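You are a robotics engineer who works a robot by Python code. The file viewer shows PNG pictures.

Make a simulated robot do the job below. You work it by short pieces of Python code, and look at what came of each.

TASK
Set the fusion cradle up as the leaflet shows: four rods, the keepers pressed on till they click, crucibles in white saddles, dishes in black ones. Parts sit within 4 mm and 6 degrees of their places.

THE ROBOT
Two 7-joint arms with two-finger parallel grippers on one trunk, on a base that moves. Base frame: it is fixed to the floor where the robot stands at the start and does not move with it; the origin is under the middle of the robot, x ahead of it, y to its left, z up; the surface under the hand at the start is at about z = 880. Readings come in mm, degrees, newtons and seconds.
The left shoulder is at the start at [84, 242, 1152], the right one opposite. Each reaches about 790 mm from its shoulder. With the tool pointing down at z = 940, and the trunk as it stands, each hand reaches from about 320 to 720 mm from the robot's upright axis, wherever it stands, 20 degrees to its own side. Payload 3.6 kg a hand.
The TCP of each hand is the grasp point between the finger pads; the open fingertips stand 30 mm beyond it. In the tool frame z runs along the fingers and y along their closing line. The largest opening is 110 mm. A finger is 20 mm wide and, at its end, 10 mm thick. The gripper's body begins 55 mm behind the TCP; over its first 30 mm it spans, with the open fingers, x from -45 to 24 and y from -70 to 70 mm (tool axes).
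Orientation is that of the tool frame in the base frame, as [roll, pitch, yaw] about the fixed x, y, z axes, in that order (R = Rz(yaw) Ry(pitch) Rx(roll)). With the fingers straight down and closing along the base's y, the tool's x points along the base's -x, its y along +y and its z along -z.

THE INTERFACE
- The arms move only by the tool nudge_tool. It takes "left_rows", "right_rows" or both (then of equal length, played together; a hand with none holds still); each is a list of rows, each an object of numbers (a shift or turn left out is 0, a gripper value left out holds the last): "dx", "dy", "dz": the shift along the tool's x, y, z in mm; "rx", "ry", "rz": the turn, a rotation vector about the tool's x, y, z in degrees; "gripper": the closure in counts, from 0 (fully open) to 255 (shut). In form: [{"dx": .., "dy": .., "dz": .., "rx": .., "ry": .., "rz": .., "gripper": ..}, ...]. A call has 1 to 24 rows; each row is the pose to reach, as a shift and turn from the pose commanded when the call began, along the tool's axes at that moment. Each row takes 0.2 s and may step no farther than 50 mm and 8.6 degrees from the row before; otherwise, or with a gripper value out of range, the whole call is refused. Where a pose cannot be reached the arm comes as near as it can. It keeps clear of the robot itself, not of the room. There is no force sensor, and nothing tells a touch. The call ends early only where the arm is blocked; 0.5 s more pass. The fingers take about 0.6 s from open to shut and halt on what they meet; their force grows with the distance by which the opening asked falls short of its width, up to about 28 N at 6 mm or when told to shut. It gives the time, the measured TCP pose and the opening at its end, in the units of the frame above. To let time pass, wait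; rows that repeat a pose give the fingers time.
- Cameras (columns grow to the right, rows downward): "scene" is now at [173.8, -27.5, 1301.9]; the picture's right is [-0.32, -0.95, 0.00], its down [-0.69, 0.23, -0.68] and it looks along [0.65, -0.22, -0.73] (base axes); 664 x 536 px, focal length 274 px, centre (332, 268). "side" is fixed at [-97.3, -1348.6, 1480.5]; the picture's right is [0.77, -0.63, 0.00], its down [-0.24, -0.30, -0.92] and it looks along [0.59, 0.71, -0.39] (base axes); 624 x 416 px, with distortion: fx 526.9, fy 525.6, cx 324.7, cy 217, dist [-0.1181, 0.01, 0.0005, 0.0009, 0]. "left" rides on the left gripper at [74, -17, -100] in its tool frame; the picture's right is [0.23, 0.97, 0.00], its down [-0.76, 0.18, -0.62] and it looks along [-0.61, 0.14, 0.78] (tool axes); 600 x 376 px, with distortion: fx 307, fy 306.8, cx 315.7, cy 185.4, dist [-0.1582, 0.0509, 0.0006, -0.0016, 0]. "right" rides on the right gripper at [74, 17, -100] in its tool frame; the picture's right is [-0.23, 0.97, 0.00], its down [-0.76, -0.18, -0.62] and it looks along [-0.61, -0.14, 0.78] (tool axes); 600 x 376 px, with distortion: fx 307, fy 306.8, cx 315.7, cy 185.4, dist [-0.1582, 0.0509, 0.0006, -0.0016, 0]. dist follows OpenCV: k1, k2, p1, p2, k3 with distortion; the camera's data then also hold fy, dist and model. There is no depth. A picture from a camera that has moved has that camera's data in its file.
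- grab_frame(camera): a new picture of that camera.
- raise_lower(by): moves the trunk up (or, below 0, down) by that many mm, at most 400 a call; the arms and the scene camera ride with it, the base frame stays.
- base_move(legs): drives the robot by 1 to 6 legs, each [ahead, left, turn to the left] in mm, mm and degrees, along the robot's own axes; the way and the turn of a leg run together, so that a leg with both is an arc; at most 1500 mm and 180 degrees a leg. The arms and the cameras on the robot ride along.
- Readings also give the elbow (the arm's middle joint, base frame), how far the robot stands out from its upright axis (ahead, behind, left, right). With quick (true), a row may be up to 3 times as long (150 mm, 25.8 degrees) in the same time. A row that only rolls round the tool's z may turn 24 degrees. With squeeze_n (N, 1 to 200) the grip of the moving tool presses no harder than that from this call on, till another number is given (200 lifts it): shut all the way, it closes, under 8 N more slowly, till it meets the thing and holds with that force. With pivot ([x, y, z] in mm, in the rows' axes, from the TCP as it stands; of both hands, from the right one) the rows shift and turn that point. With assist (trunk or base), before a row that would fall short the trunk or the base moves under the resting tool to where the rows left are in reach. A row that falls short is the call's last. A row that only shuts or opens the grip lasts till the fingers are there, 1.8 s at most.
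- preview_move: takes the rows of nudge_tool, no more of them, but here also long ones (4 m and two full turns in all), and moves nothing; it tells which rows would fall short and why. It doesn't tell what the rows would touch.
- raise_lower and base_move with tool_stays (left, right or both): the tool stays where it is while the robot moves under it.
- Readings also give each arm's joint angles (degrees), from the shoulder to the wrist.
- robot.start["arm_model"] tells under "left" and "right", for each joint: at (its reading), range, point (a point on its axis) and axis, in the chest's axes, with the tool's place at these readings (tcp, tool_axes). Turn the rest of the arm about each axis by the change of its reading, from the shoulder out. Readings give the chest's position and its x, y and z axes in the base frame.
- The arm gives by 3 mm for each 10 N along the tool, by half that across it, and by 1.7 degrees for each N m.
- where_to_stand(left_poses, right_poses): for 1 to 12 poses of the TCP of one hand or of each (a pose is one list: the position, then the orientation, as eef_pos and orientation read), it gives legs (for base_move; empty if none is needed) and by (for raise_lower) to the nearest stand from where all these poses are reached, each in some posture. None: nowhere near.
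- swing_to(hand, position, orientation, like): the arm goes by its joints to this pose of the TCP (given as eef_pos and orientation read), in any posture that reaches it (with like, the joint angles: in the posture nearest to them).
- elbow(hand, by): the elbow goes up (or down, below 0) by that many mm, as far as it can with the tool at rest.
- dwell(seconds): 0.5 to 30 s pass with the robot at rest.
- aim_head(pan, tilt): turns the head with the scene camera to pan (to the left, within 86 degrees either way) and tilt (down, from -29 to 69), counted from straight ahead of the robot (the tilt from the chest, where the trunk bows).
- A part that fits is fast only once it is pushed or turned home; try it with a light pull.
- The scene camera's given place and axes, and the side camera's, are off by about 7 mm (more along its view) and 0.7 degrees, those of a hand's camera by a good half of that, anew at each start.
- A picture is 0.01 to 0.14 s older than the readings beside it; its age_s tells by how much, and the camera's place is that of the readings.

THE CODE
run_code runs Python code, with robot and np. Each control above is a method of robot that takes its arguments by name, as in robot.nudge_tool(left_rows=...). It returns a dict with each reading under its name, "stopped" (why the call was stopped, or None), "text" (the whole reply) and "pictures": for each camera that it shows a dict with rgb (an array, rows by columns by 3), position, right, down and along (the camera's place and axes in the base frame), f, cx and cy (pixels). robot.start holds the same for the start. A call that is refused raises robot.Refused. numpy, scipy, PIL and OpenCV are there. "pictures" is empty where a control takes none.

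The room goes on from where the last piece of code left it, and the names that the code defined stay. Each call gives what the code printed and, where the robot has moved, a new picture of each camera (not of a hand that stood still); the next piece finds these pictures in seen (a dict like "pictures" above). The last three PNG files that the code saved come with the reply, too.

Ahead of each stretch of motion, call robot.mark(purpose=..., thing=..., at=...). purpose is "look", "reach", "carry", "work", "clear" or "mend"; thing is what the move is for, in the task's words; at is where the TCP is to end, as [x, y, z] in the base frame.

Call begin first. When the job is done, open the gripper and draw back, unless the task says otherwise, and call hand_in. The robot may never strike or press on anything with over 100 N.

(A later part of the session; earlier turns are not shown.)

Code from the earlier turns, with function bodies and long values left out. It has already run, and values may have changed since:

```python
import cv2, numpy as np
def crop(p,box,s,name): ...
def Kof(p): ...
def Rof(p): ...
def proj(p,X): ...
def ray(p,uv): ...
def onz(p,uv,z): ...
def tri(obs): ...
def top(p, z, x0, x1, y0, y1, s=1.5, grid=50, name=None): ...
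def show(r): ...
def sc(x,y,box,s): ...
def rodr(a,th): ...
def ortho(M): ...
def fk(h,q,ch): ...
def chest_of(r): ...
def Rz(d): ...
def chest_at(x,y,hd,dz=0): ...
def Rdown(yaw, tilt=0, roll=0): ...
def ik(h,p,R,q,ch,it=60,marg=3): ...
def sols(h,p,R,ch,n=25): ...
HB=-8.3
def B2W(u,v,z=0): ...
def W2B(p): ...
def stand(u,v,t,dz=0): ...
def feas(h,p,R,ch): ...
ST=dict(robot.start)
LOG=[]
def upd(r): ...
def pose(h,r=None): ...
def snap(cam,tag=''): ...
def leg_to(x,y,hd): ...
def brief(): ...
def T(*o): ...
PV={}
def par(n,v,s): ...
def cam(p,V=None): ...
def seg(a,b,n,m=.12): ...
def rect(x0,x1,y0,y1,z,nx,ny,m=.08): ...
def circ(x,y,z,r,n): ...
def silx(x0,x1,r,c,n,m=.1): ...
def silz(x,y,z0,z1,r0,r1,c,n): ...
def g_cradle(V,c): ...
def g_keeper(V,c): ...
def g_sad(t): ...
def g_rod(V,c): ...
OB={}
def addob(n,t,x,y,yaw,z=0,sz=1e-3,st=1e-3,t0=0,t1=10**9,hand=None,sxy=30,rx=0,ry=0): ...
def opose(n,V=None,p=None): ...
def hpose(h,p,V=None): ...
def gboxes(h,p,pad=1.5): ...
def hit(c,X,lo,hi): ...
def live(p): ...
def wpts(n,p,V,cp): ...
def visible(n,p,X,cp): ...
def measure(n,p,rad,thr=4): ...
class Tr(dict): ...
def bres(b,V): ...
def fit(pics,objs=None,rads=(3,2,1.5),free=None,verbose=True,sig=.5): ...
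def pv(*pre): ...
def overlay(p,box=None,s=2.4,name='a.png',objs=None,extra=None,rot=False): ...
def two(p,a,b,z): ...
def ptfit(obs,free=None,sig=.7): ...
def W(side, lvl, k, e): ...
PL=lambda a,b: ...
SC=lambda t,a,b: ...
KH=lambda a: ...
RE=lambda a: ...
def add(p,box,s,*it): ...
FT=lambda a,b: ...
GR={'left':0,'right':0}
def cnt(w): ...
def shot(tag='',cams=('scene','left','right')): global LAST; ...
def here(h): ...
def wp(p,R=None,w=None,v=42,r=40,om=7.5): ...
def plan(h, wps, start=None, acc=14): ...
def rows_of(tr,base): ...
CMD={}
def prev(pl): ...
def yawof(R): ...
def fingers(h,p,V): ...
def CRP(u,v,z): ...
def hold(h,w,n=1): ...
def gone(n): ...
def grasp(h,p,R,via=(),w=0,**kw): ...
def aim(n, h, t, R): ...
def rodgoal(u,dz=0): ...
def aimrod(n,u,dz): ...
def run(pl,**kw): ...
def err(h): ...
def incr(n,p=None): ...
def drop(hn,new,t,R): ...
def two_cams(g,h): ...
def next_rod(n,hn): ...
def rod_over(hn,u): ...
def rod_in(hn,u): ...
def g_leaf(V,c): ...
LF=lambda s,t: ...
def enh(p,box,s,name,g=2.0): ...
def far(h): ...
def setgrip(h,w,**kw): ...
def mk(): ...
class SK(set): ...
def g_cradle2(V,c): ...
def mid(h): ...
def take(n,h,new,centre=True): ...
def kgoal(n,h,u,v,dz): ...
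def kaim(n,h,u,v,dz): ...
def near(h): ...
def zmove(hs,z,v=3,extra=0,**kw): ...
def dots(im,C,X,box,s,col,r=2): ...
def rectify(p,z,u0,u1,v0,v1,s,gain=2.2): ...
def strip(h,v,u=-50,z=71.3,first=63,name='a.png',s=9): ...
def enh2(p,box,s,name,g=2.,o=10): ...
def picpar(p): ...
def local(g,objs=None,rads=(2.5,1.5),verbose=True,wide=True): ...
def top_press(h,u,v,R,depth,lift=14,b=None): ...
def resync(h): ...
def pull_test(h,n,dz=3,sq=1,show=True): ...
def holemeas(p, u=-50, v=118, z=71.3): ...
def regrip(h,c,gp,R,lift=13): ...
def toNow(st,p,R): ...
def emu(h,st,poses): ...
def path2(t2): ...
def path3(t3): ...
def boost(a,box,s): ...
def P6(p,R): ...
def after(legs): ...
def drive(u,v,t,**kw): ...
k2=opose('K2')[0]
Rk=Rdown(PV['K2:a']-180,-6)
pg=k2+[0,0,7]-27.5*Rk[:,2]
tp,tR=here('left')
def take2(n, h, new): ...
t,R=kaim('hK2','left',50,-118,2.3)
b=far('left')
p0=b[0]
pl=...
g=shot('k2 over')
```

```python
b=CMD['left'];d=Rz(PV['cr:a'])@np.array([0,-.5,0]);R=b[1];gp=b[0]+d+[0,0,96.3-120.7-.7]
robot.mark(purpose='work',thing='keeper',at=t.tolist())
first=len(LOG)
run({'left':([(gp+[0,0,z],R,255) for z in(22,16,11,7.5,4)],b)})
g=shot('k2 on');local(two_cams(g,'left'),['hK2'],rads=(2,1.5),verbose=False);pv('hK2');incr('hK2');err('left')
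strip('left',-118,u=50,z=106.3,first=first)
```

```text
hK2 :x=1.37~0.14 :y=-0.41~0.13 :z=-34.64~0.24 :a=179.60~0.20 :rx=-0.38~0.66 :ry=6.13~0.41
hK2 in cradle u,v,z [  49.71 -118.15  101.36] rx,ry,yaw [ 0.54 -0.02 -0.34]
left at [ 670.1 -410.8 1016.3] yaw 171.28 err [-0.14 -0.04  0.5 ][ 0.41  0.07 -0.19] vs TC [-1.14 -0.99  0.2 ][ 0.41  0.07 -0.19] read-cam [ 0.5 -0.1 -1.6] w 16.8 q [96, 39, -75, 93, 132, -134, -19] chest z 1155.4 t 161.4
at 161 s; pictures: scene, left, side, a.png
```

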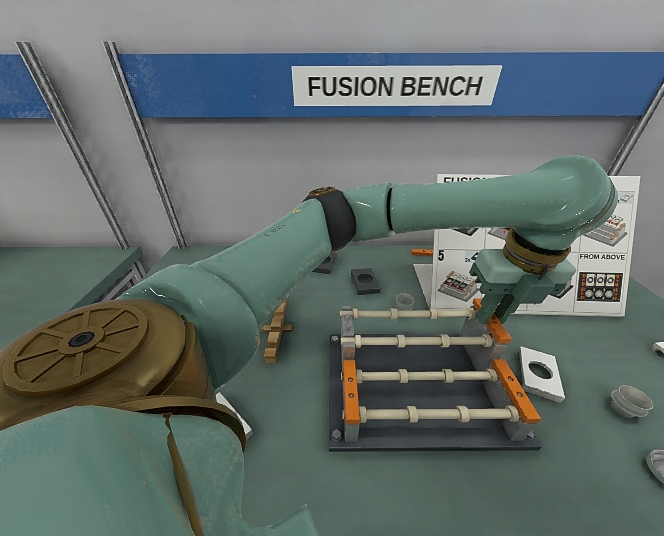

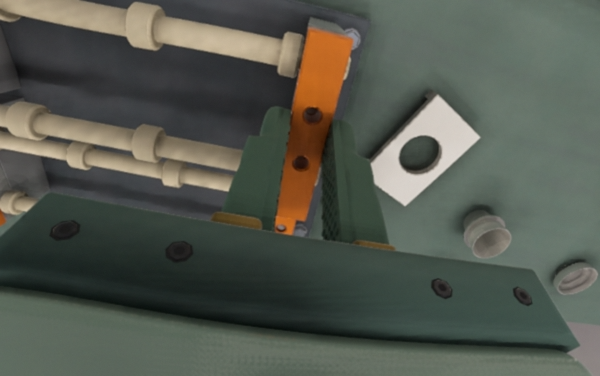

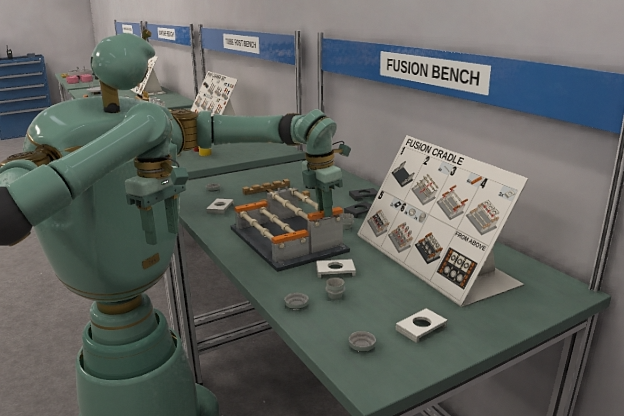

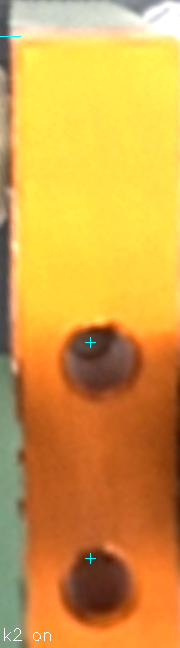

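```python
ax=R[:,2]*np.array([1,1,0])
run({'left':([(gp+[0,0,z]+ax*max(0,-z)*.5,R,255) for z in(1,-2,-5,-8,-10)],CMD['left'])})
g=shot('press');local(two_cams(g,'left'),['hK2'],rads=(2,1.5),verbose=False);pv('hK2');incr('hK2');err('left');print(holemeas(g['left'],50,-118,106.8))
strip('left',-118,u=50,z=106.3,first=first)
```

```text
hK2 :x=1.36~0.13 :y=-0.40~0.13 :z=-34.69~0.25 :a=179.50~0.21 :rx=-0.32~0.67 :ry=6.48~0.44
hK2 in cradle u,v,z [  49.98 -117.57   96.57] rx,ry,yaw [ 0.23 -0.09 -0.48]
left at [ 670.2 -410.  1011.5] yaw 171.28 err [-0.55  0.82  9.74][-0.03 -0.28 -0.23] vs TC [-1.55 -0.13  9.44][-0.03 -0.28 -0.23] read-cam [-0.3  0.4 -1.1] w 16.8 q [95, 39, -74, 94, 130, -133, -20] chest z 1155.2 t 162.6
[[0.3, 0.0, 3.75], [0.04, 0.28, 3.69]]
at 163 s; pictures: scene, left, side, a.png
```

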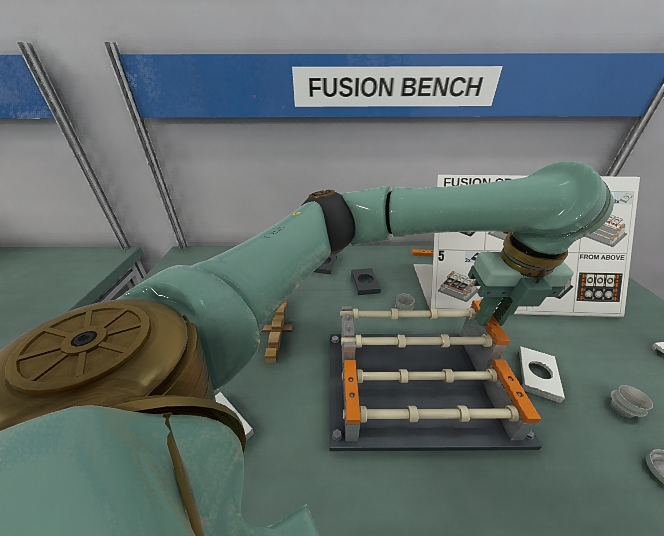

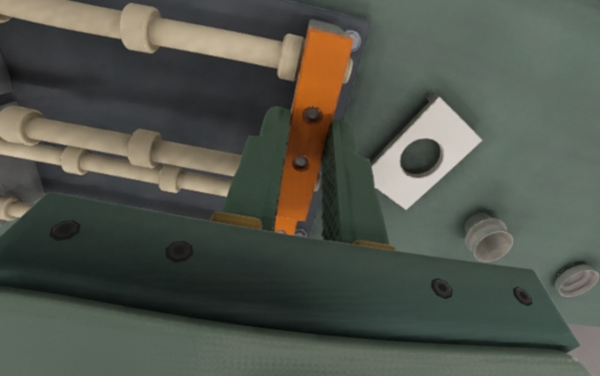

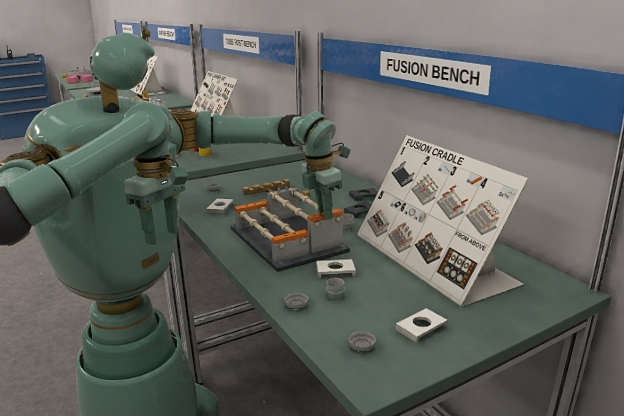

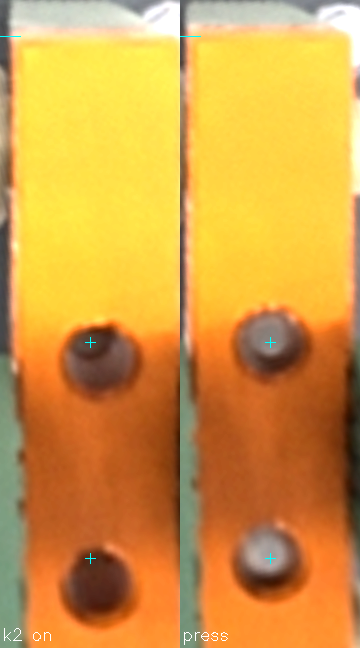

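```python
robot.mark(purpose='clear',thing='keeper',at=(gp+[0,0,70]).tolist())
run({'left':([(gp+[0,0,-6]+ax*3,R,255),(gp+[0,0,-3.3]+ax*1.5,R,255),(gp+[0,0,-3.3]+ax*1.5,R,cnt(34))],CMD['left'])})
drop('hK2','KRH',CRP(50,-118,96.8),Rz(PV['cr:a']));OB['KRH']['t0']=len(LOG)
g=shot('released');local(two_cams(g,'left'),['KRH'],rads=(2,1.5),verbose=False);incr('KRH');err('left');print(holemeas(g['left'],50,-118,106.8))
strip('left',-118,u=50,z=106.3,first=first)
overlay(g['scene'],box=(380,220,560,360),s=6,name='b.png',objs=[])
```

```text
KRH in cradle u,v,z [  50.19 -117.87   97.02] rx,ry,yaw [ 0.17 -1.3   0.1 ]
left at [ 670.2 -410.7 1007.6] yaw 171.29 err [-0.21  0.09 -0.84][ 0.13  0.27 -0.22] vs TC [-1.21 -0.86 -1.14][ 0.13  0.27 -0.22] read-cam [ 0.4 -0.5 -1.4] w 34.1 q [95, 39, -74, 94, 130, -133, -20] chest z 1156.2 t 163.9
[[0.35, -0.1, 3.78], [-0.22, 0.02, 3.81]]
at 164 s; pictures: scene, left, side, a.png, b.png
```

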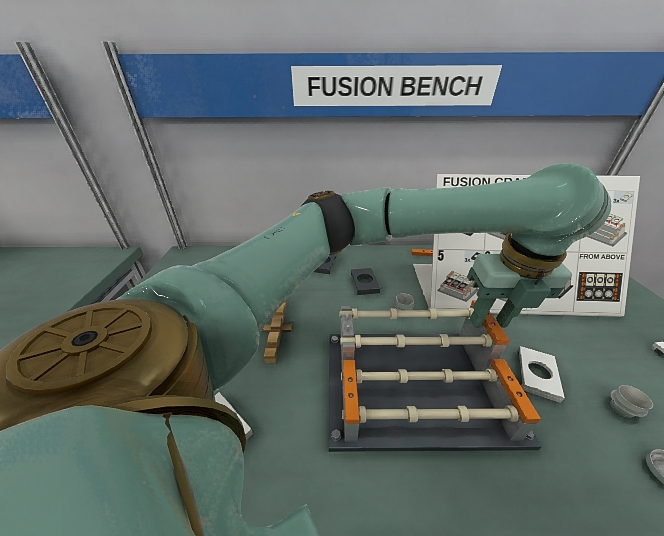

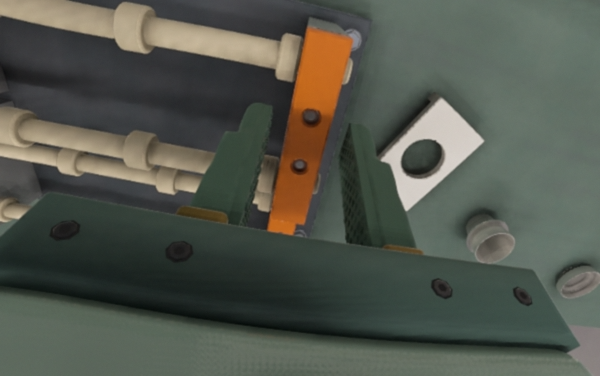

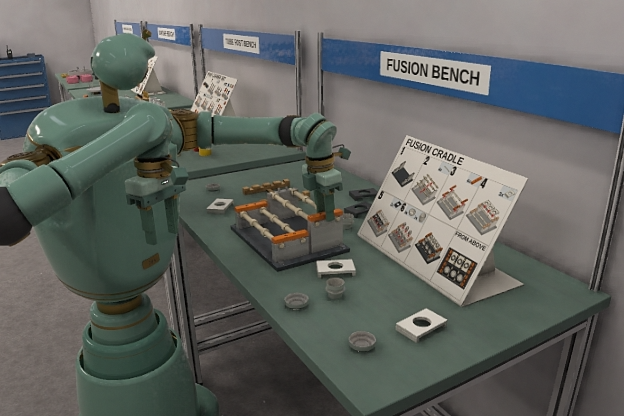

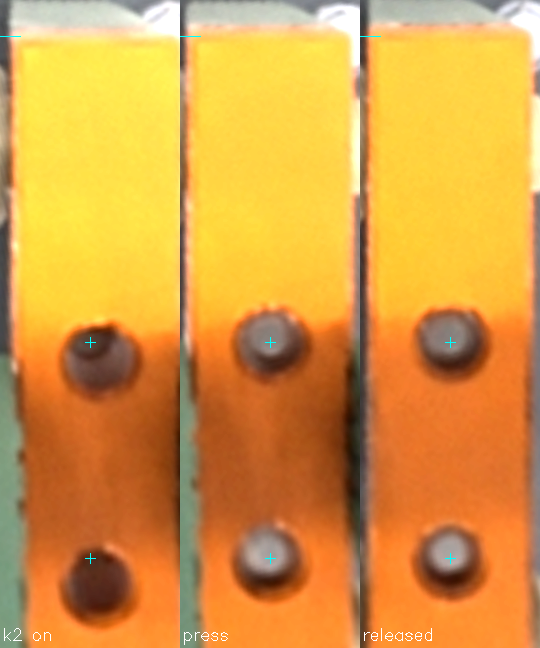

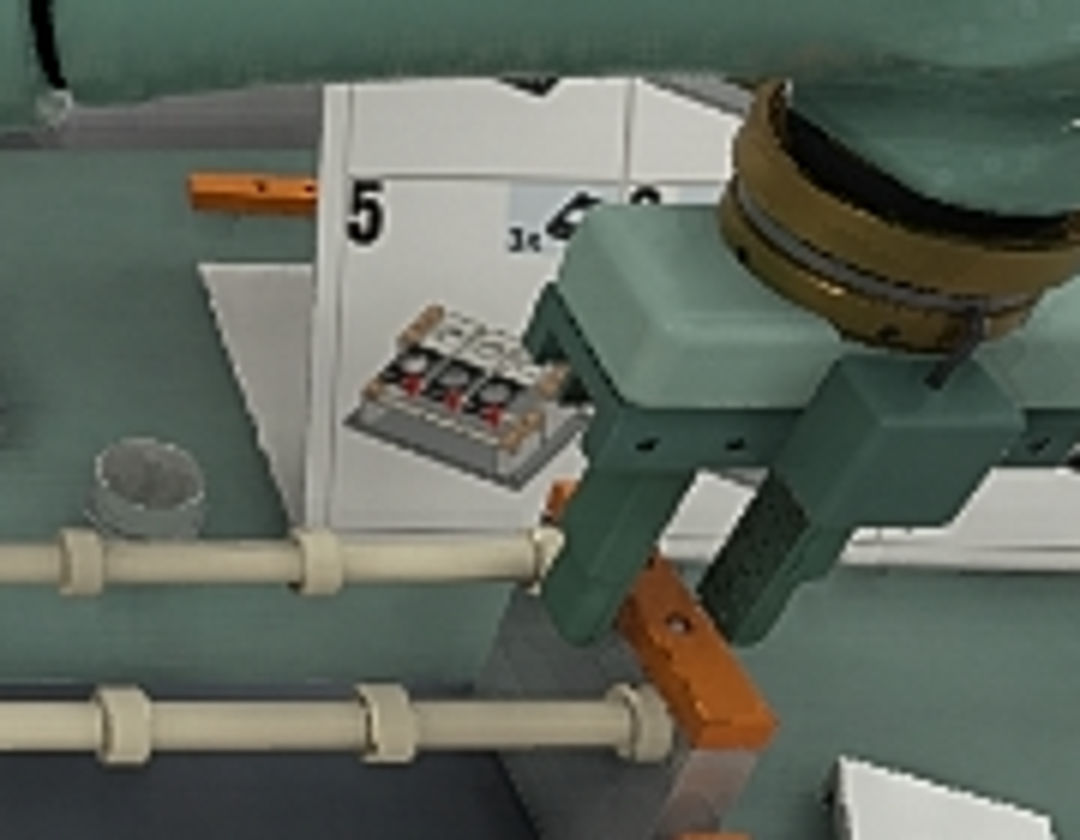

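```python
sp=[q for q in LOG[199:] if q['cam']=='scene']
fit(sp,objs=['K3'],rads=(2,1.5),verbose=False,free=lambda k:k.startswith('K3:'));pv('K3');k3=opose('K3')[0];print(W2B(k3),PV['K3:a']-HB)
def armpts(h,q,ch):
    p,R,pts,axs=fk(h,q,ch);return pts[1],pts[3],pts[5],p,R
LE=np.array([B2W(179,-78,880),B2W(327,-87,1145)])
def segd(a,b,c,d):
    s=np.linspace(0,1,40)[:,None];A=a+(b-a)*s;B=c+(d-c)*s;return np.linalg.norm(A[:,None]-B[None],axis=2).min()
for st in[(-410,0,-60),(-410,40,-60),(-410,-40,-60)]:
    ch=stand(*st)
    for yw,tl in[(-104,32),(-97,32),(-97,38),(-94,32)]:
        Rk=Rdown(yw,tl);pg=k3+[0,0,7]-27.5*Rk[:,2];q=feas('left',pg,Rk,ch)
        if q is None: print(st,yw,tl,None);continue
        S,E,Wr,_,_=armpts('left',q,ch);print(st,yw,tl,q.round().astype(int),'elbow',W2B(E).round(),'wrist',W2B(Wr).round(),'axis gap to leaflet edge',segd(E,Wr,*LE).round(),emu('left',st,[(B2W(150,-40,1075),Rdown(-150,5)),(B2W(330,30,1020),Rdown(-110,25)),(pg+[0,40,60],Rk),(pg,Rk)])['text'][:90])
```

```text
K3 :x=1036.37~0.27 :y=-489.97~0.20 :a=-105.66~0.82
[ 421.80263079 -145.60673053  880.32779048] -97.35584756377013
(-410, 0, -60) -104 32 None
(-410, 0, -60) -97 32 [ 79  67 -71  33 140 -84 -47] elbow [ 148.   64. 1108.] wrist [ 419.  -30. 1072.] axis gap to leaflet edge 92.0 every row is in reach
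(-410, 0, -60) -97 38 [ 76  69 -71  34 148 -80 -53] elbow [ 146.   75. 1105.] wrist [ 419.  -12. 1059.] axis gap to leaflet edge 108.0 every row is in reach
(-410, 0, -60) -94 32 [ 78  69 -72  38 139 -79 -43] elbow [ 147.   77. 1110.] wrist [ 413.  -31. 1072.] axis gap to leaflet edge 94.0 every row is in reach
(-410, 40, -60) -104 32 None
(-410, 40, -60) -97 32 [ 82  59 -67  26 135 -85 -46] elbow [ 147.   63. 1105.] wrist [ 419.  -30. 1072.] axis gap to leaflet edge 92.0 every row is in reach
(-410, 40, -60) -97 38 [ 78  62 -66  28 142 -81 -51] elbow [ 147.   79. 1099.] wrist [ 419.  -12. 1059.] axis gap to leaflet edge 110.0 every row is in reach
(-410, 40, -60) -94 32 [ 80  63 -68  32 134 -81 -41] elbow [ 148.   80. 1104.] wrist [ 413.  -31. 1072.] axis gap to leaflet edge 95.0 every row is in reach
(-410, -40, -60) -104 32 [ 82  64 -73  19 148 -96 -58] elbow [ 148.    7. 1110.] wrist [ 433.  -31. 1072.] axis gap to leaflet edge 72.0 every row is in reach
(-410, -40, -60) -97 32 [ 78  73 -75  37 146 -83 -50] elbow [ 146.   54. 1115.] wrist [ 419.  -30. 1072.] axis gap to leaflet edge 88.0 every row is in reach
(-410, -40, -60) -97 38 [ 76  74 -77  36 155 -80 -56] elbow [ 144.   62. 1112.] wrist [ 419.  -12. 1059.] axis gap to leaflet edge 103.0 every row is in reach
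(-410, -40, -60) -94 32 [ 78  75 -77  41 145 -79 -47] elbow [ 144.   65. 1118.] wrist [ 413.  -31. 1072.] axis gap to leaflet edge 90.0 every row is in reach
at 164 s; pictures: scene, side
```

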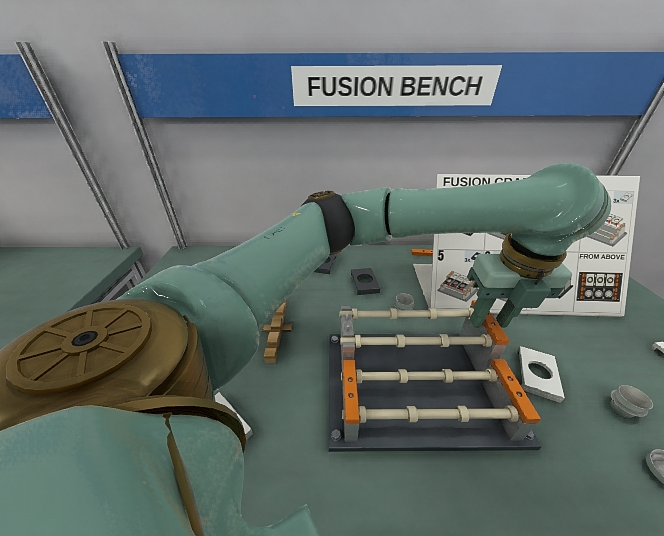

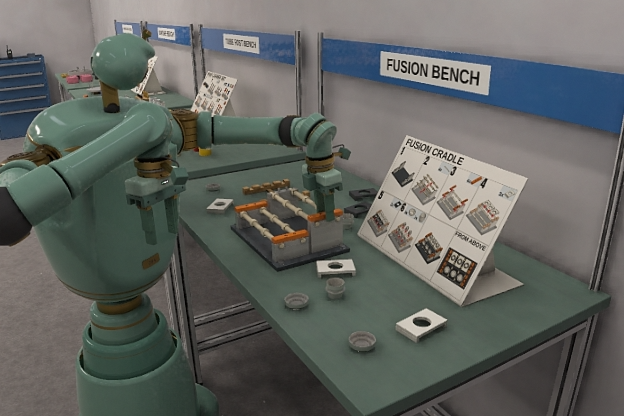

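```python
b=CMD['left']
pl={'left':plan('left',[wp(b[0]+[-4,0,45],v=25,r=30),wp(B2W(150,-10,1075),Rdown(-160,3),w=44)],start=b)};prev(pl);run(pl)
g=shot('up');local(two_cams(g,'left'),['KRH'],rads=(2,1.5),verbose=False);incr('KRH');incr('KL');incr('KR3')
robot.mark(purpose='reach',thing='keeper',at=(k3+[0,0,32]).tolist())
r=drive(-409,-10,-60,tool_stays='left');print(r['text'][:300])
g=shot('stand C');local(g,[],rads=(2.5,1.5));resync('left');resync('right');brief()
```

```text
rows {'left': 8} | every row is in reach
KRH in cradle u,v,z [  50.05 -117.79   96.3 ] rx,ry,yaw [0.91 0.24 0.2 ]
KL in cradle u,v,z [-49.78 117.83  61.45] rx,ry,yaw [ 0.   -0.05 -0.01]
KR3 in cradle u,v,z [ -49.99 -118.01   61.27] rx,ry,yaw [-0.18  0.03 -0.02]
leg [ 214.4 -107.    -1. ]
None base bench [-409.5  -15.4] -59.9
time: 171.3
left_eef_pos: [787.4, -319.9, 1074.6]
left_orientation: [179.9, 3.0, 20.0]
left_width: 44.0
left_joint angles: [108.5, 107.0, -72.8, 122.8, 162.7, -144.8, -15.1]
left_elbow: [750.9, -52.6, 1150.3]
right_eef_pos: [216.3, -670.6, 1083.8]
right_orientation: [179.6, -0.2, -68.5]
right_width:
227 scene cr:120/0.25 W2:79/0.13 W3:79/0.09 B1:13/0.09 B2:79/0.13 B3:77/0.13 R1:55/0.21 R2:68/0.22 R3:80/0.11 R4:94/0.35 KR3:64/0.21 KRH:64/0.15
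228 left cr:112/0.27 R1:24/0.20 R2:21/0.17 R3:53/0.60 R4:78/0.54 KL:51/0.31 KRH:19/0.29 Fleft:39/0.32
229 right cr:105/0.41 W2:22/0.17 R1:70/0.11 R2:72/0.12 R3:24/0.22 KL:46/0.39 KR3:51/0.35 Fright:33/0.26
left [787.4, -319.9, 1074.6] [179.9, 3.0, 20.0] w 44.0 q [108.5, 107.0, -72.8, 122.8, 162.7, -144.8, -15.1] el [750.9, -52.6, 1150.3]
right [216.3, -670.6, 1083.8] [179.6, -0.2, -68.5] w 49.9 q [106.0, 44.3, -71.4, 122.6, -125.3, 136.2, 30.2] el [-54.3, -703.7, 1188.3]
t 171.3 base [232.6, -241.1, -68.2] chest [259.3, -299.2, 1154.6]
at 171 s; pictures: scene, right, left, side
```

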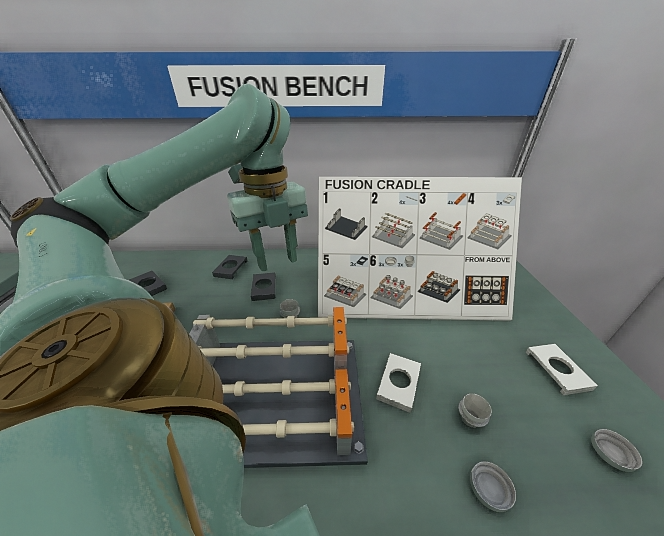

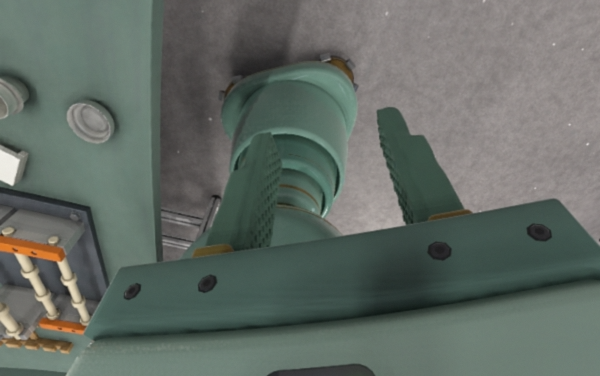

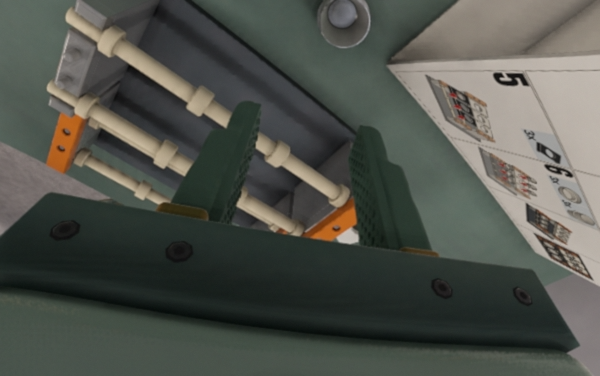

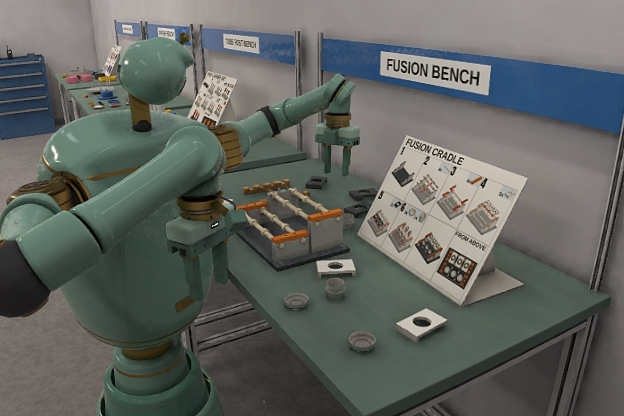

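```python
Rk=Rdown(-97,32);pg=k3+[0,0,7]-27.5*Rk[:,2];print(W2B(pg))
pre=pg+Rz(HB)@np.array([0,55,55])
pl={'left':plan('left',[wp(B2W(335,10,1020),Rdown(-112,22),r=90),wp(pre,Rk,w=46,v=32)],start=far('left'))};r=prev(pl)
def armcheck(h,pl):
    q=np.array(ST[h+'_joint angles']);ch=chest_of(ST);out=[]
    for p,R,gq in pl[h][0]:
        q,e=ik(h,p,R,q,ch);S,E,Wr,_,_=armpts(h,q,ch);out.append((int(segd(E,Wr,*LE)),int(segd(Wr,p,*LE)),int(W2B(Wr)[0]),round(e)))
    print(out)
armcheck('left',pl)
if 'every row' in r['text']:
    run(pl);g=shot('k3 pre');err('left');overlay(g['left'],s=2,name='a.png')
```

```text
[ 421.47201327 -131.03770166  910.64911313]
rows {'left': 14} | every row is in reach
[(214, 133, 167, 0), (202, 122, 184, 0), (186, 106, 209, 0), (172, 93, 237, 0), (163, 85, 264, 0), (159, 84, 289, 0), (158, 87, 313, 0), (157, 94, 333, 0), (156, 103, 352, 0), (154, 115, 372, 0), (150, 125, 390, 0), (144, 132, 405, 0), (138, 137, 415, 0), (136, 139, 419, 0)]
left at [1045.8 -421.2  965. ] yaw -96.99 err [-0.27 -0.13 -0.68][ 0.36  0.   -0.02] vs TC [-1.27 -1.08 -0.98][ 0.36  0.   -0.02] read-cam [-0.4  0.6 -0.5] w 45.1 q [102, 80, -99, 45, 150, -86, -45] chest z 1154.3 t 174.5
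at 175 s; pictures: scene, left, side, a.png
```

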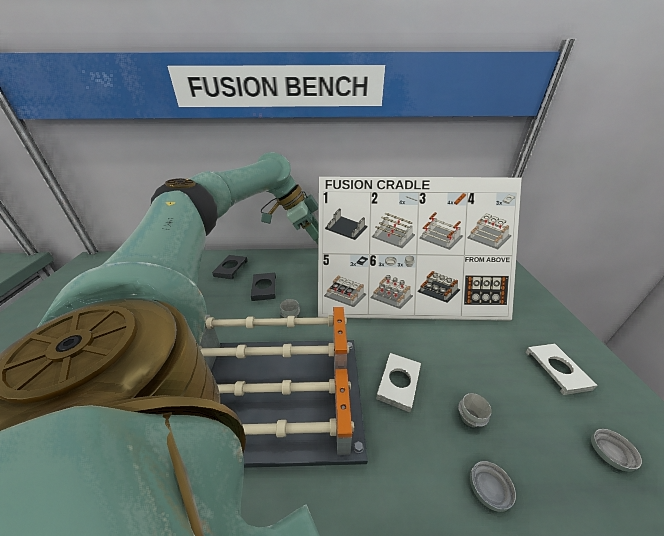

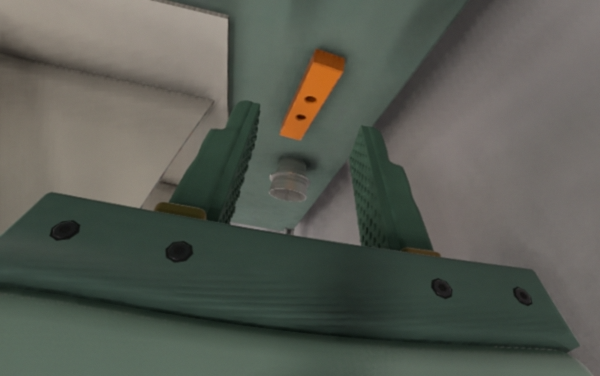

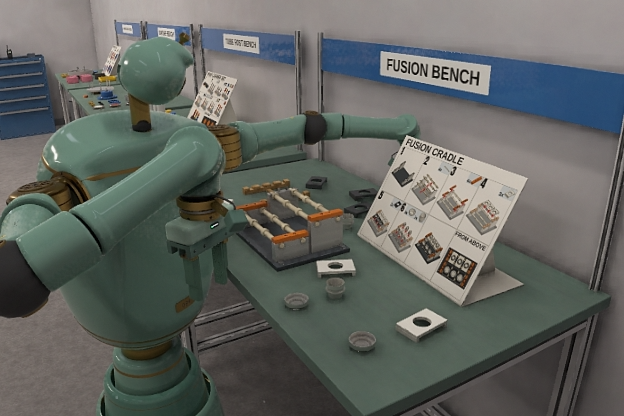

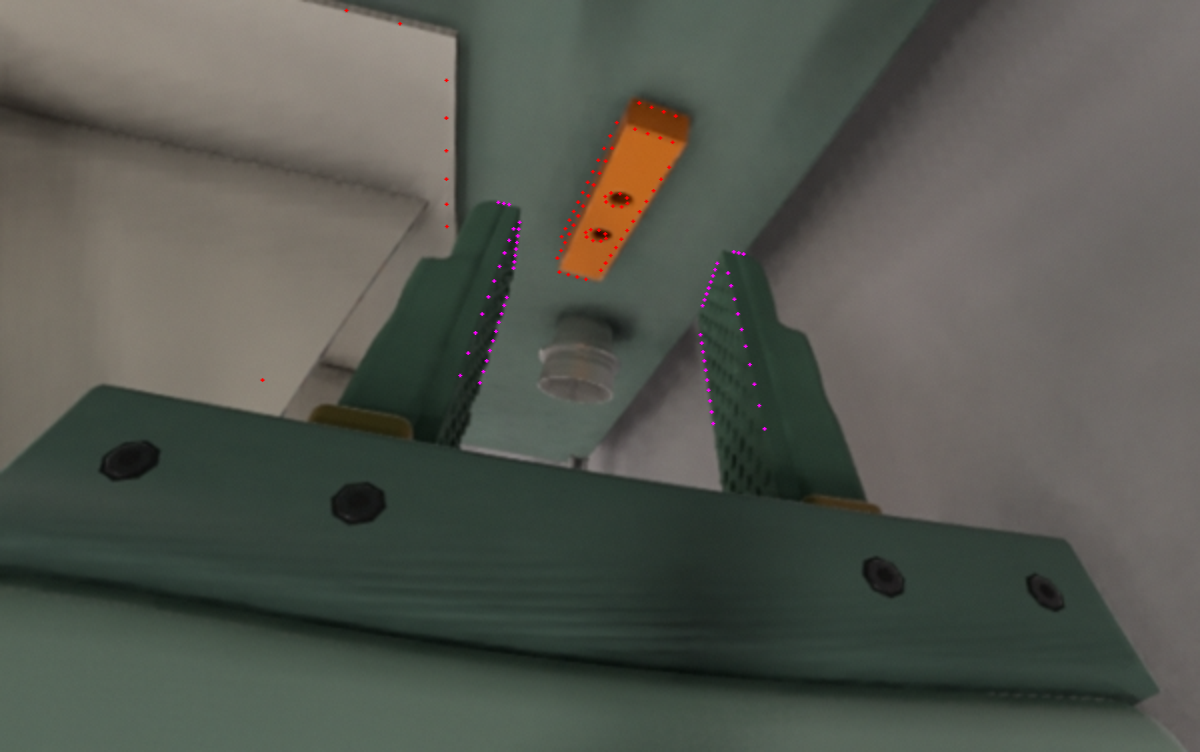

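```python
GK3=[g]
fit([g['left']]+sp[:4],objs=['K3','Fleft'],rads=(5,3,2,1.5),free=lambda k:k.startswith('K3:') or k.startswith('p%d.'%g['left']['id']));pv('K3');err('left')
print('C3 foot',W2B(onz(cam(g['left']),(292,166),880.3)).round(),'rim',W2B(onz(cam(g['left']),(287.5,194),922)).round())
k3=opose('K3')[0];Rk=Rdown(-98,32);pg=k3+[0,0,9.0]-26.0*Rk[:,2];print(W2B(pg),'lowest finger corner',(pg+31*Rk[:,2]+10*Rk[:,0])[2]-PV['zt'])
pl={'left':plan('left',[wp(pg+Rz(HB)@np.array([0,10,22]),Rk,w=42,v=25,r=15),wp(pg,Rk,w=40,v=12)],start=mid('left'))};r=prev(pl);armcheck('left',pl)
overlay(g['left'],s=2,name='a.png')
```

```text
231 left K3:54/0.16 Fleft:51/0.25
199 scene K3:42/0.20
203 scene K3:43/0.16
206 scene K3:45/0.17
209 scene K3:42/0.17
K3 :x=1037.18~0.29 :y=-490.06~0.24 :a=-104.45~0.21
left at [1045.  -421.7  965.4] yaw -97.02 err [-1.09 -0.62 -0.29][ 0.34  0.03 -0.07] vs TC [-2.09 -1.57 -0.59][ 0.34  0.03 -0.07] read-cam [ 0.4  1.1 -0.9] w 45.1 q [102, 80, -99, 45, 150, -86, -45] chest z 1154.3 t 174.5
C3 foot [ 430. -272.  880.] rim [ 428. -243.  922.]
[ 422.54830436 -131.803941    911.37704098] lowest finger corner -0.539433123114236
rows {'left': 6} | every row is in reach
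[(129, 136, 419, 0), (116, 131, 420, 0), (104, 127, 421, 0), (98, 127, 421, 0), (94, 128, 421, 0), (92, 130, 421, 0)]
at 175 s; pictures: scene, side, a.png
```

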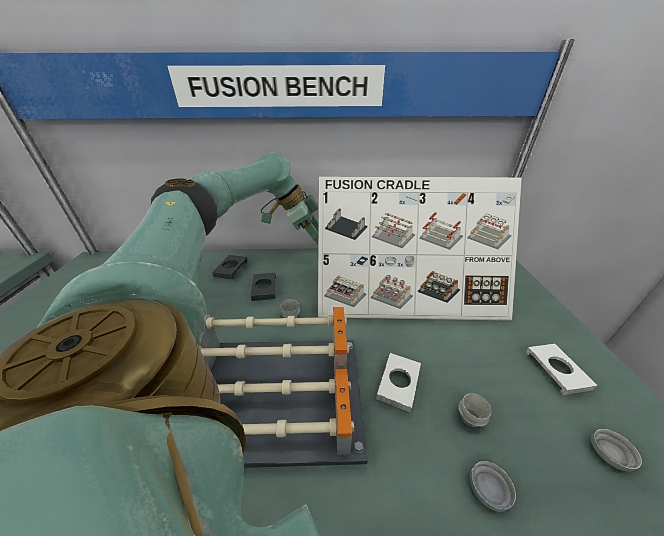

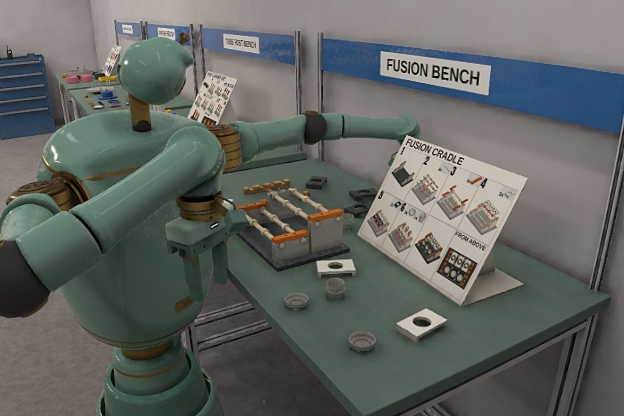

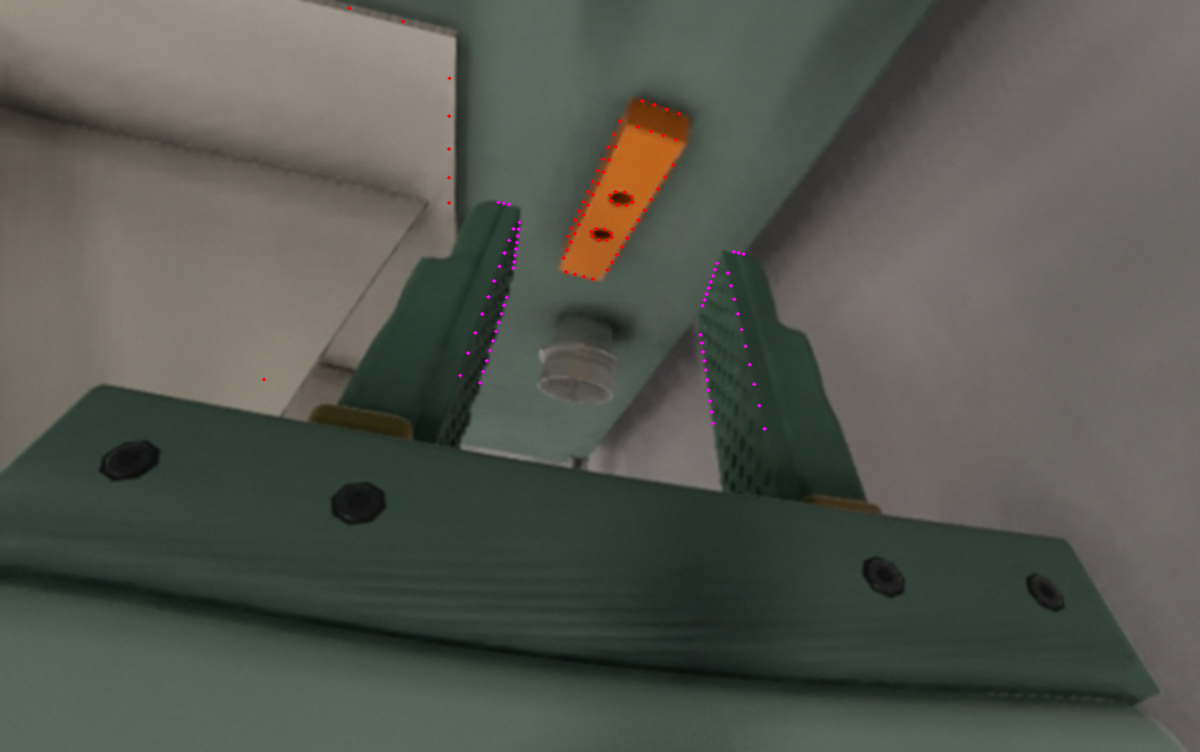

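```python
hd=Rz(-98)@np.array([1,0,0]);pg=k3-11.3*hd+[0,0,33.3];print('lowest finger corner',(pg+31*Rk[:,2]+10*Rk[:,0])[2]-PV['zt'])
robot.mark(purpose='reach',thing='keeper',at=pg.tolist())
pl={'left':plan('left',[wp(pg+Rz(HB)@np.array([0,10,22]),Rk,w=42,v=25,r=15),wp(pg,Rk,w=40,v=12)],start=here('left'))}
run(pl);g=shot('k3 at');GK3.append(g)
fit([g['left']],objs=['K3','Fleft'],rads=(5,3,2,1.5),free=lambda k:k.startswith('p%d.'%g['left']['id']));err('left')
tp,tR=here('left');print('K3 from TCP (heading,left,z)',(Rz(98)@(k3-tp)).round(2),'corner',(tp+31*tR[:,2]+10*tR[:,0])[2]-PV['zt'])
overlay(g['left'],s=2,name='a.png')
```

```text
lowest finger corner 1.7113163768186723
234 left K3:64/0.25 Fleft:45/0.32
left at [1039.  -476.6  913.3] yaw -97.66 err [ 0.2   2.32 -0.29][-0.19  0.18  0.24] vs TC [-1.99  1.06 -1.21][0.15 0.22 0.17] read-cam [ 0.7 -0.5  0.7] w 40.9 q [87, 70, -90, 36, 151, -80, -50] chest z 1155.5 t 176.1
K3 from TCP (heading,left,z) [ 13.63   0.12 -33.01] corner 1.4481084107384277
at 176 s; pictures: scene, left, side, a.png
```

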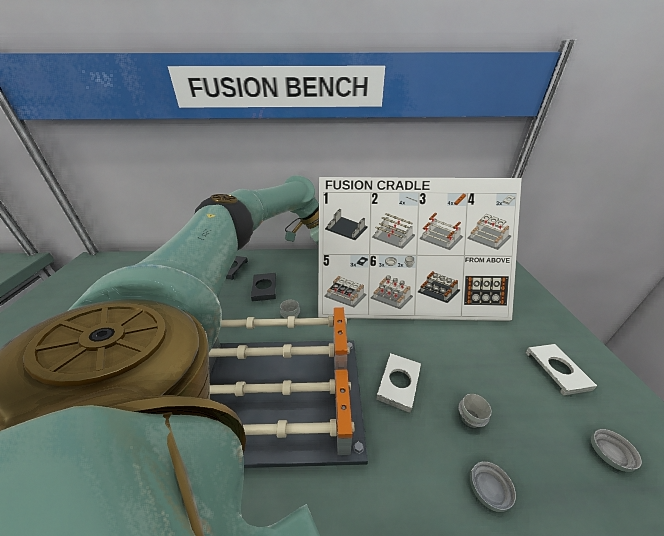

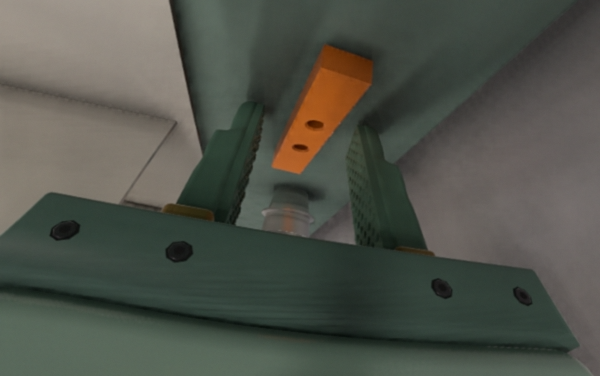

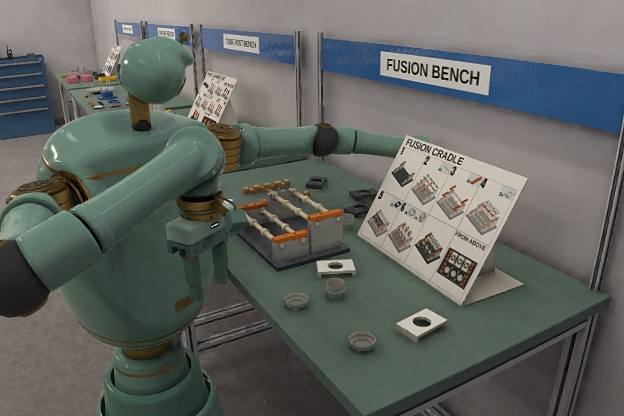

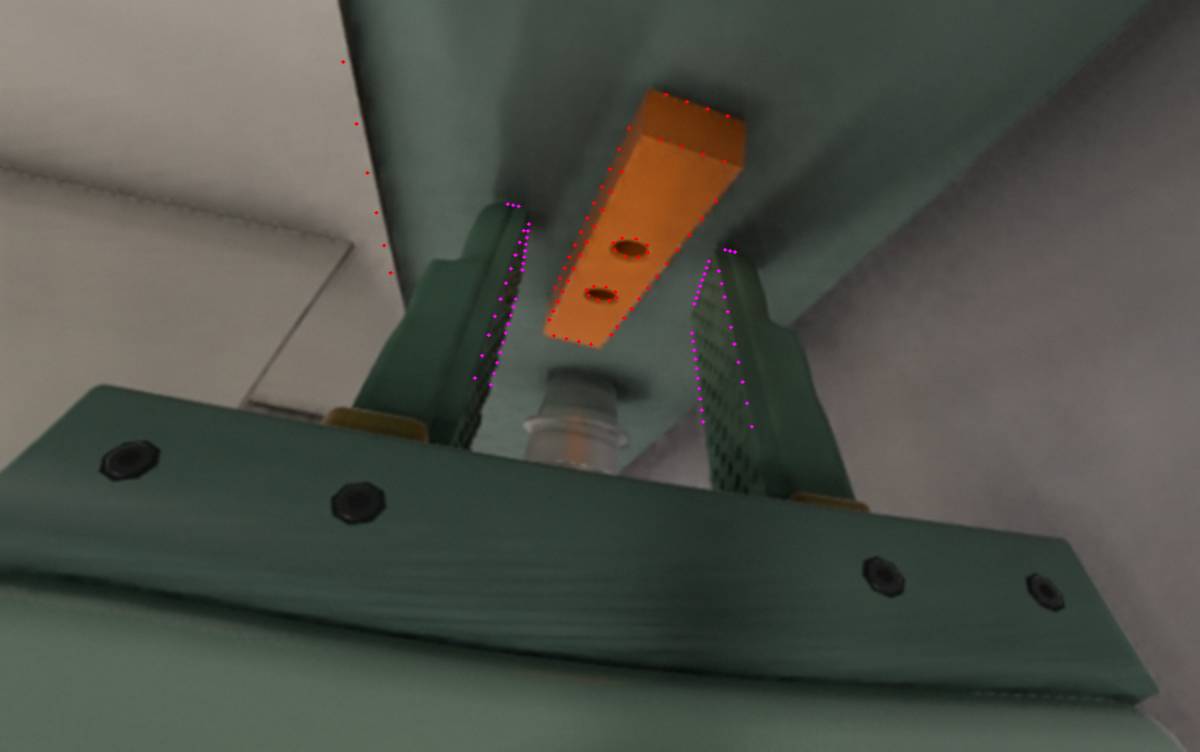

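```python
b=CMD['left'];run({'left':([(b[0]+1.6*hd,b[1],GR['left']),(b[0]+1.6*hd,b[1],255)],b)},squeeze_n=200)
g=shot('k3 grip');GK3.append(g);print(ST['left_width'])
PV['K3:a']=-97.7;take('K3','left','hK3');OB['K3']['t1']=g['scene']['id']-1
fit([g['left']],objs=['hK3','Fleft'],rads=(4,3,2,1.5),free=lambda k:k.startswith('hK3:'));pv('hK3');err('left')
overlay(g['left'],s=2,name='b.png')
b=CMD['left'];p0=b[0]
robot.mark(purpose='carry',thing='keeper',at=CRP(39,118,129).tolist())
pl={'left':plan('left',[wp(p0+Rz(HB)@np.array([0,12,35]),v=22,r=25),wp(B2W(400,-20,1000),Rdown(-95,32),r=60),wp(B2W(200,70,1050),Rdown(-55,32))],start=b)};r=prev(pl);armcheck('left',pl)
```

```text
16.9
237 left hK3:40/0.25 Fleft:22/0.42
hK3 :x=-7.09~0.22 :y=-0.25~0.11 :z=-33.00~0.41 :a=0.34~0.21 :rx=0.31~0.56 :ry=32.28~0.20
left at [1040.8 -479.3  912.8] yaw -98.21 err [ 2.3   1.12 -0.83][-0.24  0.24 -0.34] vs TC [ 0.11 -0.14 -1.76][ 0.09  0.27 -0.41] read-cam [-1.1 -1.2 -0.4] w 16.9 q [87, 70, -90, 35, 152, -80, -51] chest z 1155.5 t 176.8
rows {'left': 12} | every row is in reach
[(92, 125, 422, 0), (99, 121, 421, 0), (114, 123, 416, 0), (140, 131, 406, 0), (166, 135, 389, 0), (181, 128, 353, 0), (197, 116, 305, 0), (221, 114, 256, 0), (251, 126, 207, 0), (279, 145, 166, 0), (298, 159, 140, 0), (306, 165, 130, 0)]
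at 177 s; pictures: scene, left, side, b.png
```

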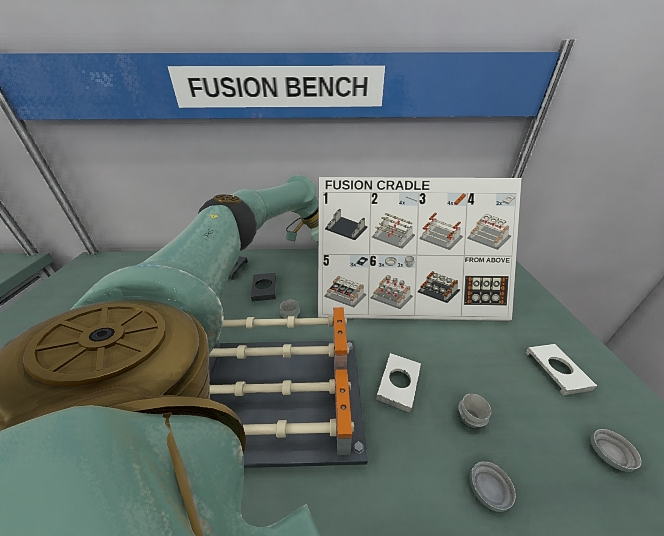

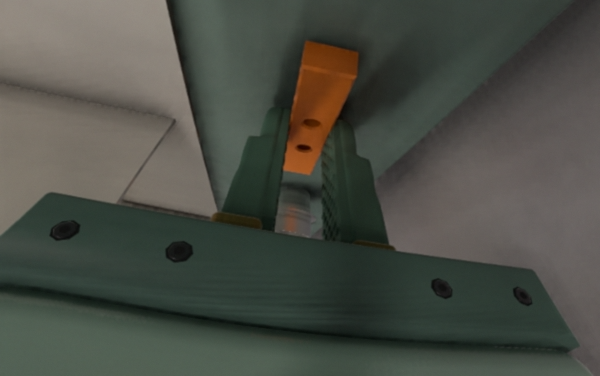

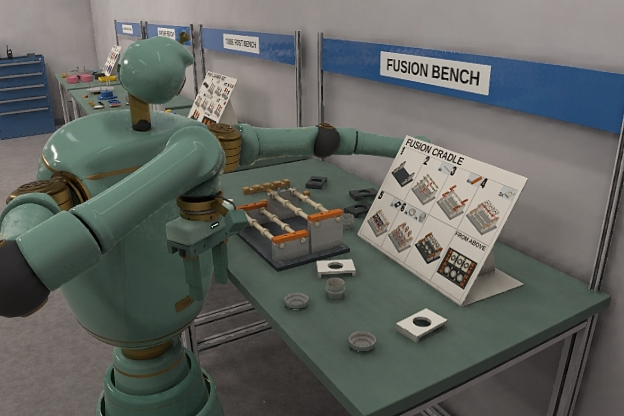

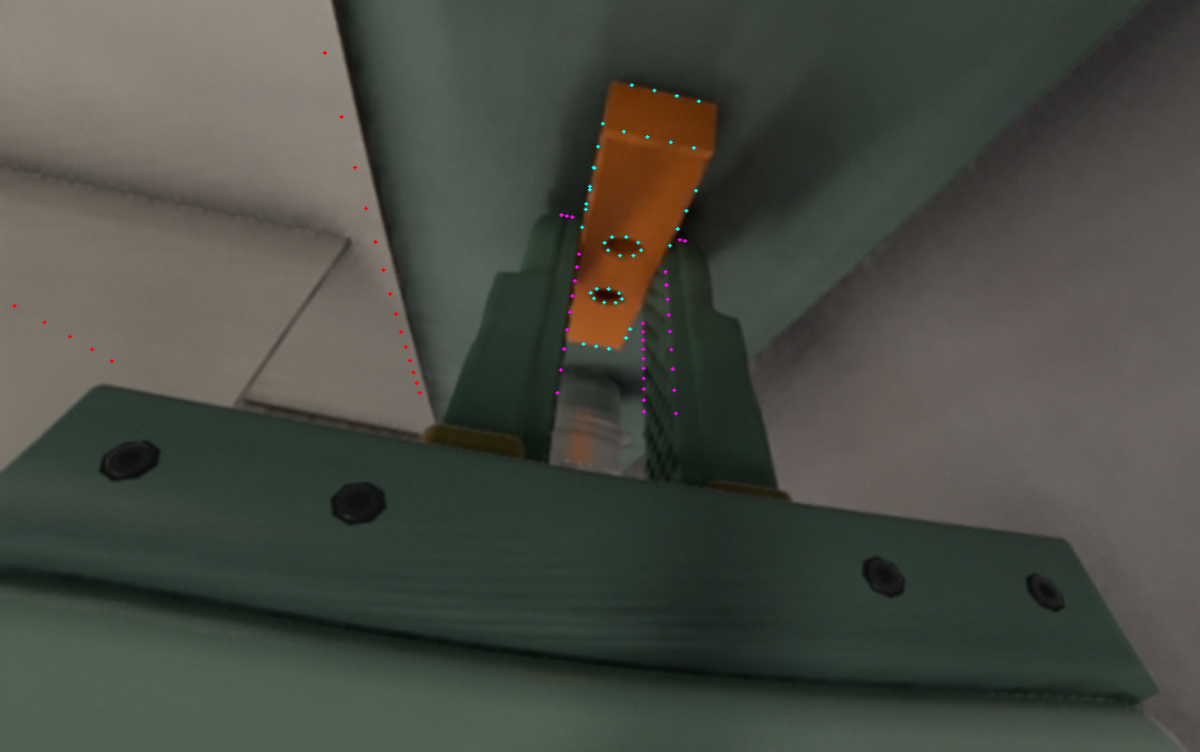

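```python
run(pl);g=shot('k3 out')
r=drive(-455,35,0,tool_stays='left');print(r['text'][:200])
upd(robot.aim_head(pan=0,tilt=40))
g=shot('stand A2');local(g,['hK3'],rads=(2.5,1.5));resync('left');resync('right');brief();pv('hK3');overlay(g['left'],s=2,name='a.png')
```

```text
leg [-67.6  21.8  59.9]
None base bench [-453.2   36.9] 0.5
time: 188.5
left_eef_pos: [849.2, -234.0, 1051.3]
left_orientation: [179.9, 32.1, 125.7]
left_width: 16.8
left_joint angles: [90.4, 15.4, -60.4, 71.7, 98.3, -95.7, 32.2]
left_elbow: [621.1, 64.8, 1112
242 scene cr:203/0.23 W1:79/0.09 W2:78/0.11 W3:47/0.08 B1:77/0.15 B2:65/0.11 B3:76/0.16 R1:87/0.24 R2:88/0.15 R3:94/0.18 R4:90/0.33 KL:60/0.17 KR3:64/0.16 KRH:64/0.13 hK3:38/0.16
243 left cr:4/0.06 B2:71/0.21 B3:41/0.24 hK3:35/0.36 Fleft:25/0.35
244 right cr:34/0.44 W1:19/0.10 R1:87/0.15 R2:86/0.15 R3:42/0.15 KL:63/0.15 KR3:57/0.33 Fright:35/0.32
left [848.8, -234.0, 1051.8] [179.9, 32.1, 125.7] w 16.8 q [90.4, 15.4, -60.4, 71.8, 98.2, -95.7, 32.3] el [621.1, 64.8, 1112.4]
right [563.5, -408.5, 1083.8] [179.5, -0.1, -7.9] w 49.9 q [105.8, 44.3, -71.4, 122.6, -125.4, 136.1, 30.3] el [457.7, -663.1, 1187.1]
t 190.2 base [196.9, -183.1, -7.8] chest [259.4, -189.9, 1155.2]
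hK3 :x=-7.65~0.25 :y=-0.33~0.12 :z=-34.09~0.41 :a=-0.13~0.23 :rx=0.53~0.64 :ry=33.01~0.21
at 190 s; pictures: scene, right, left, side, a.png
```

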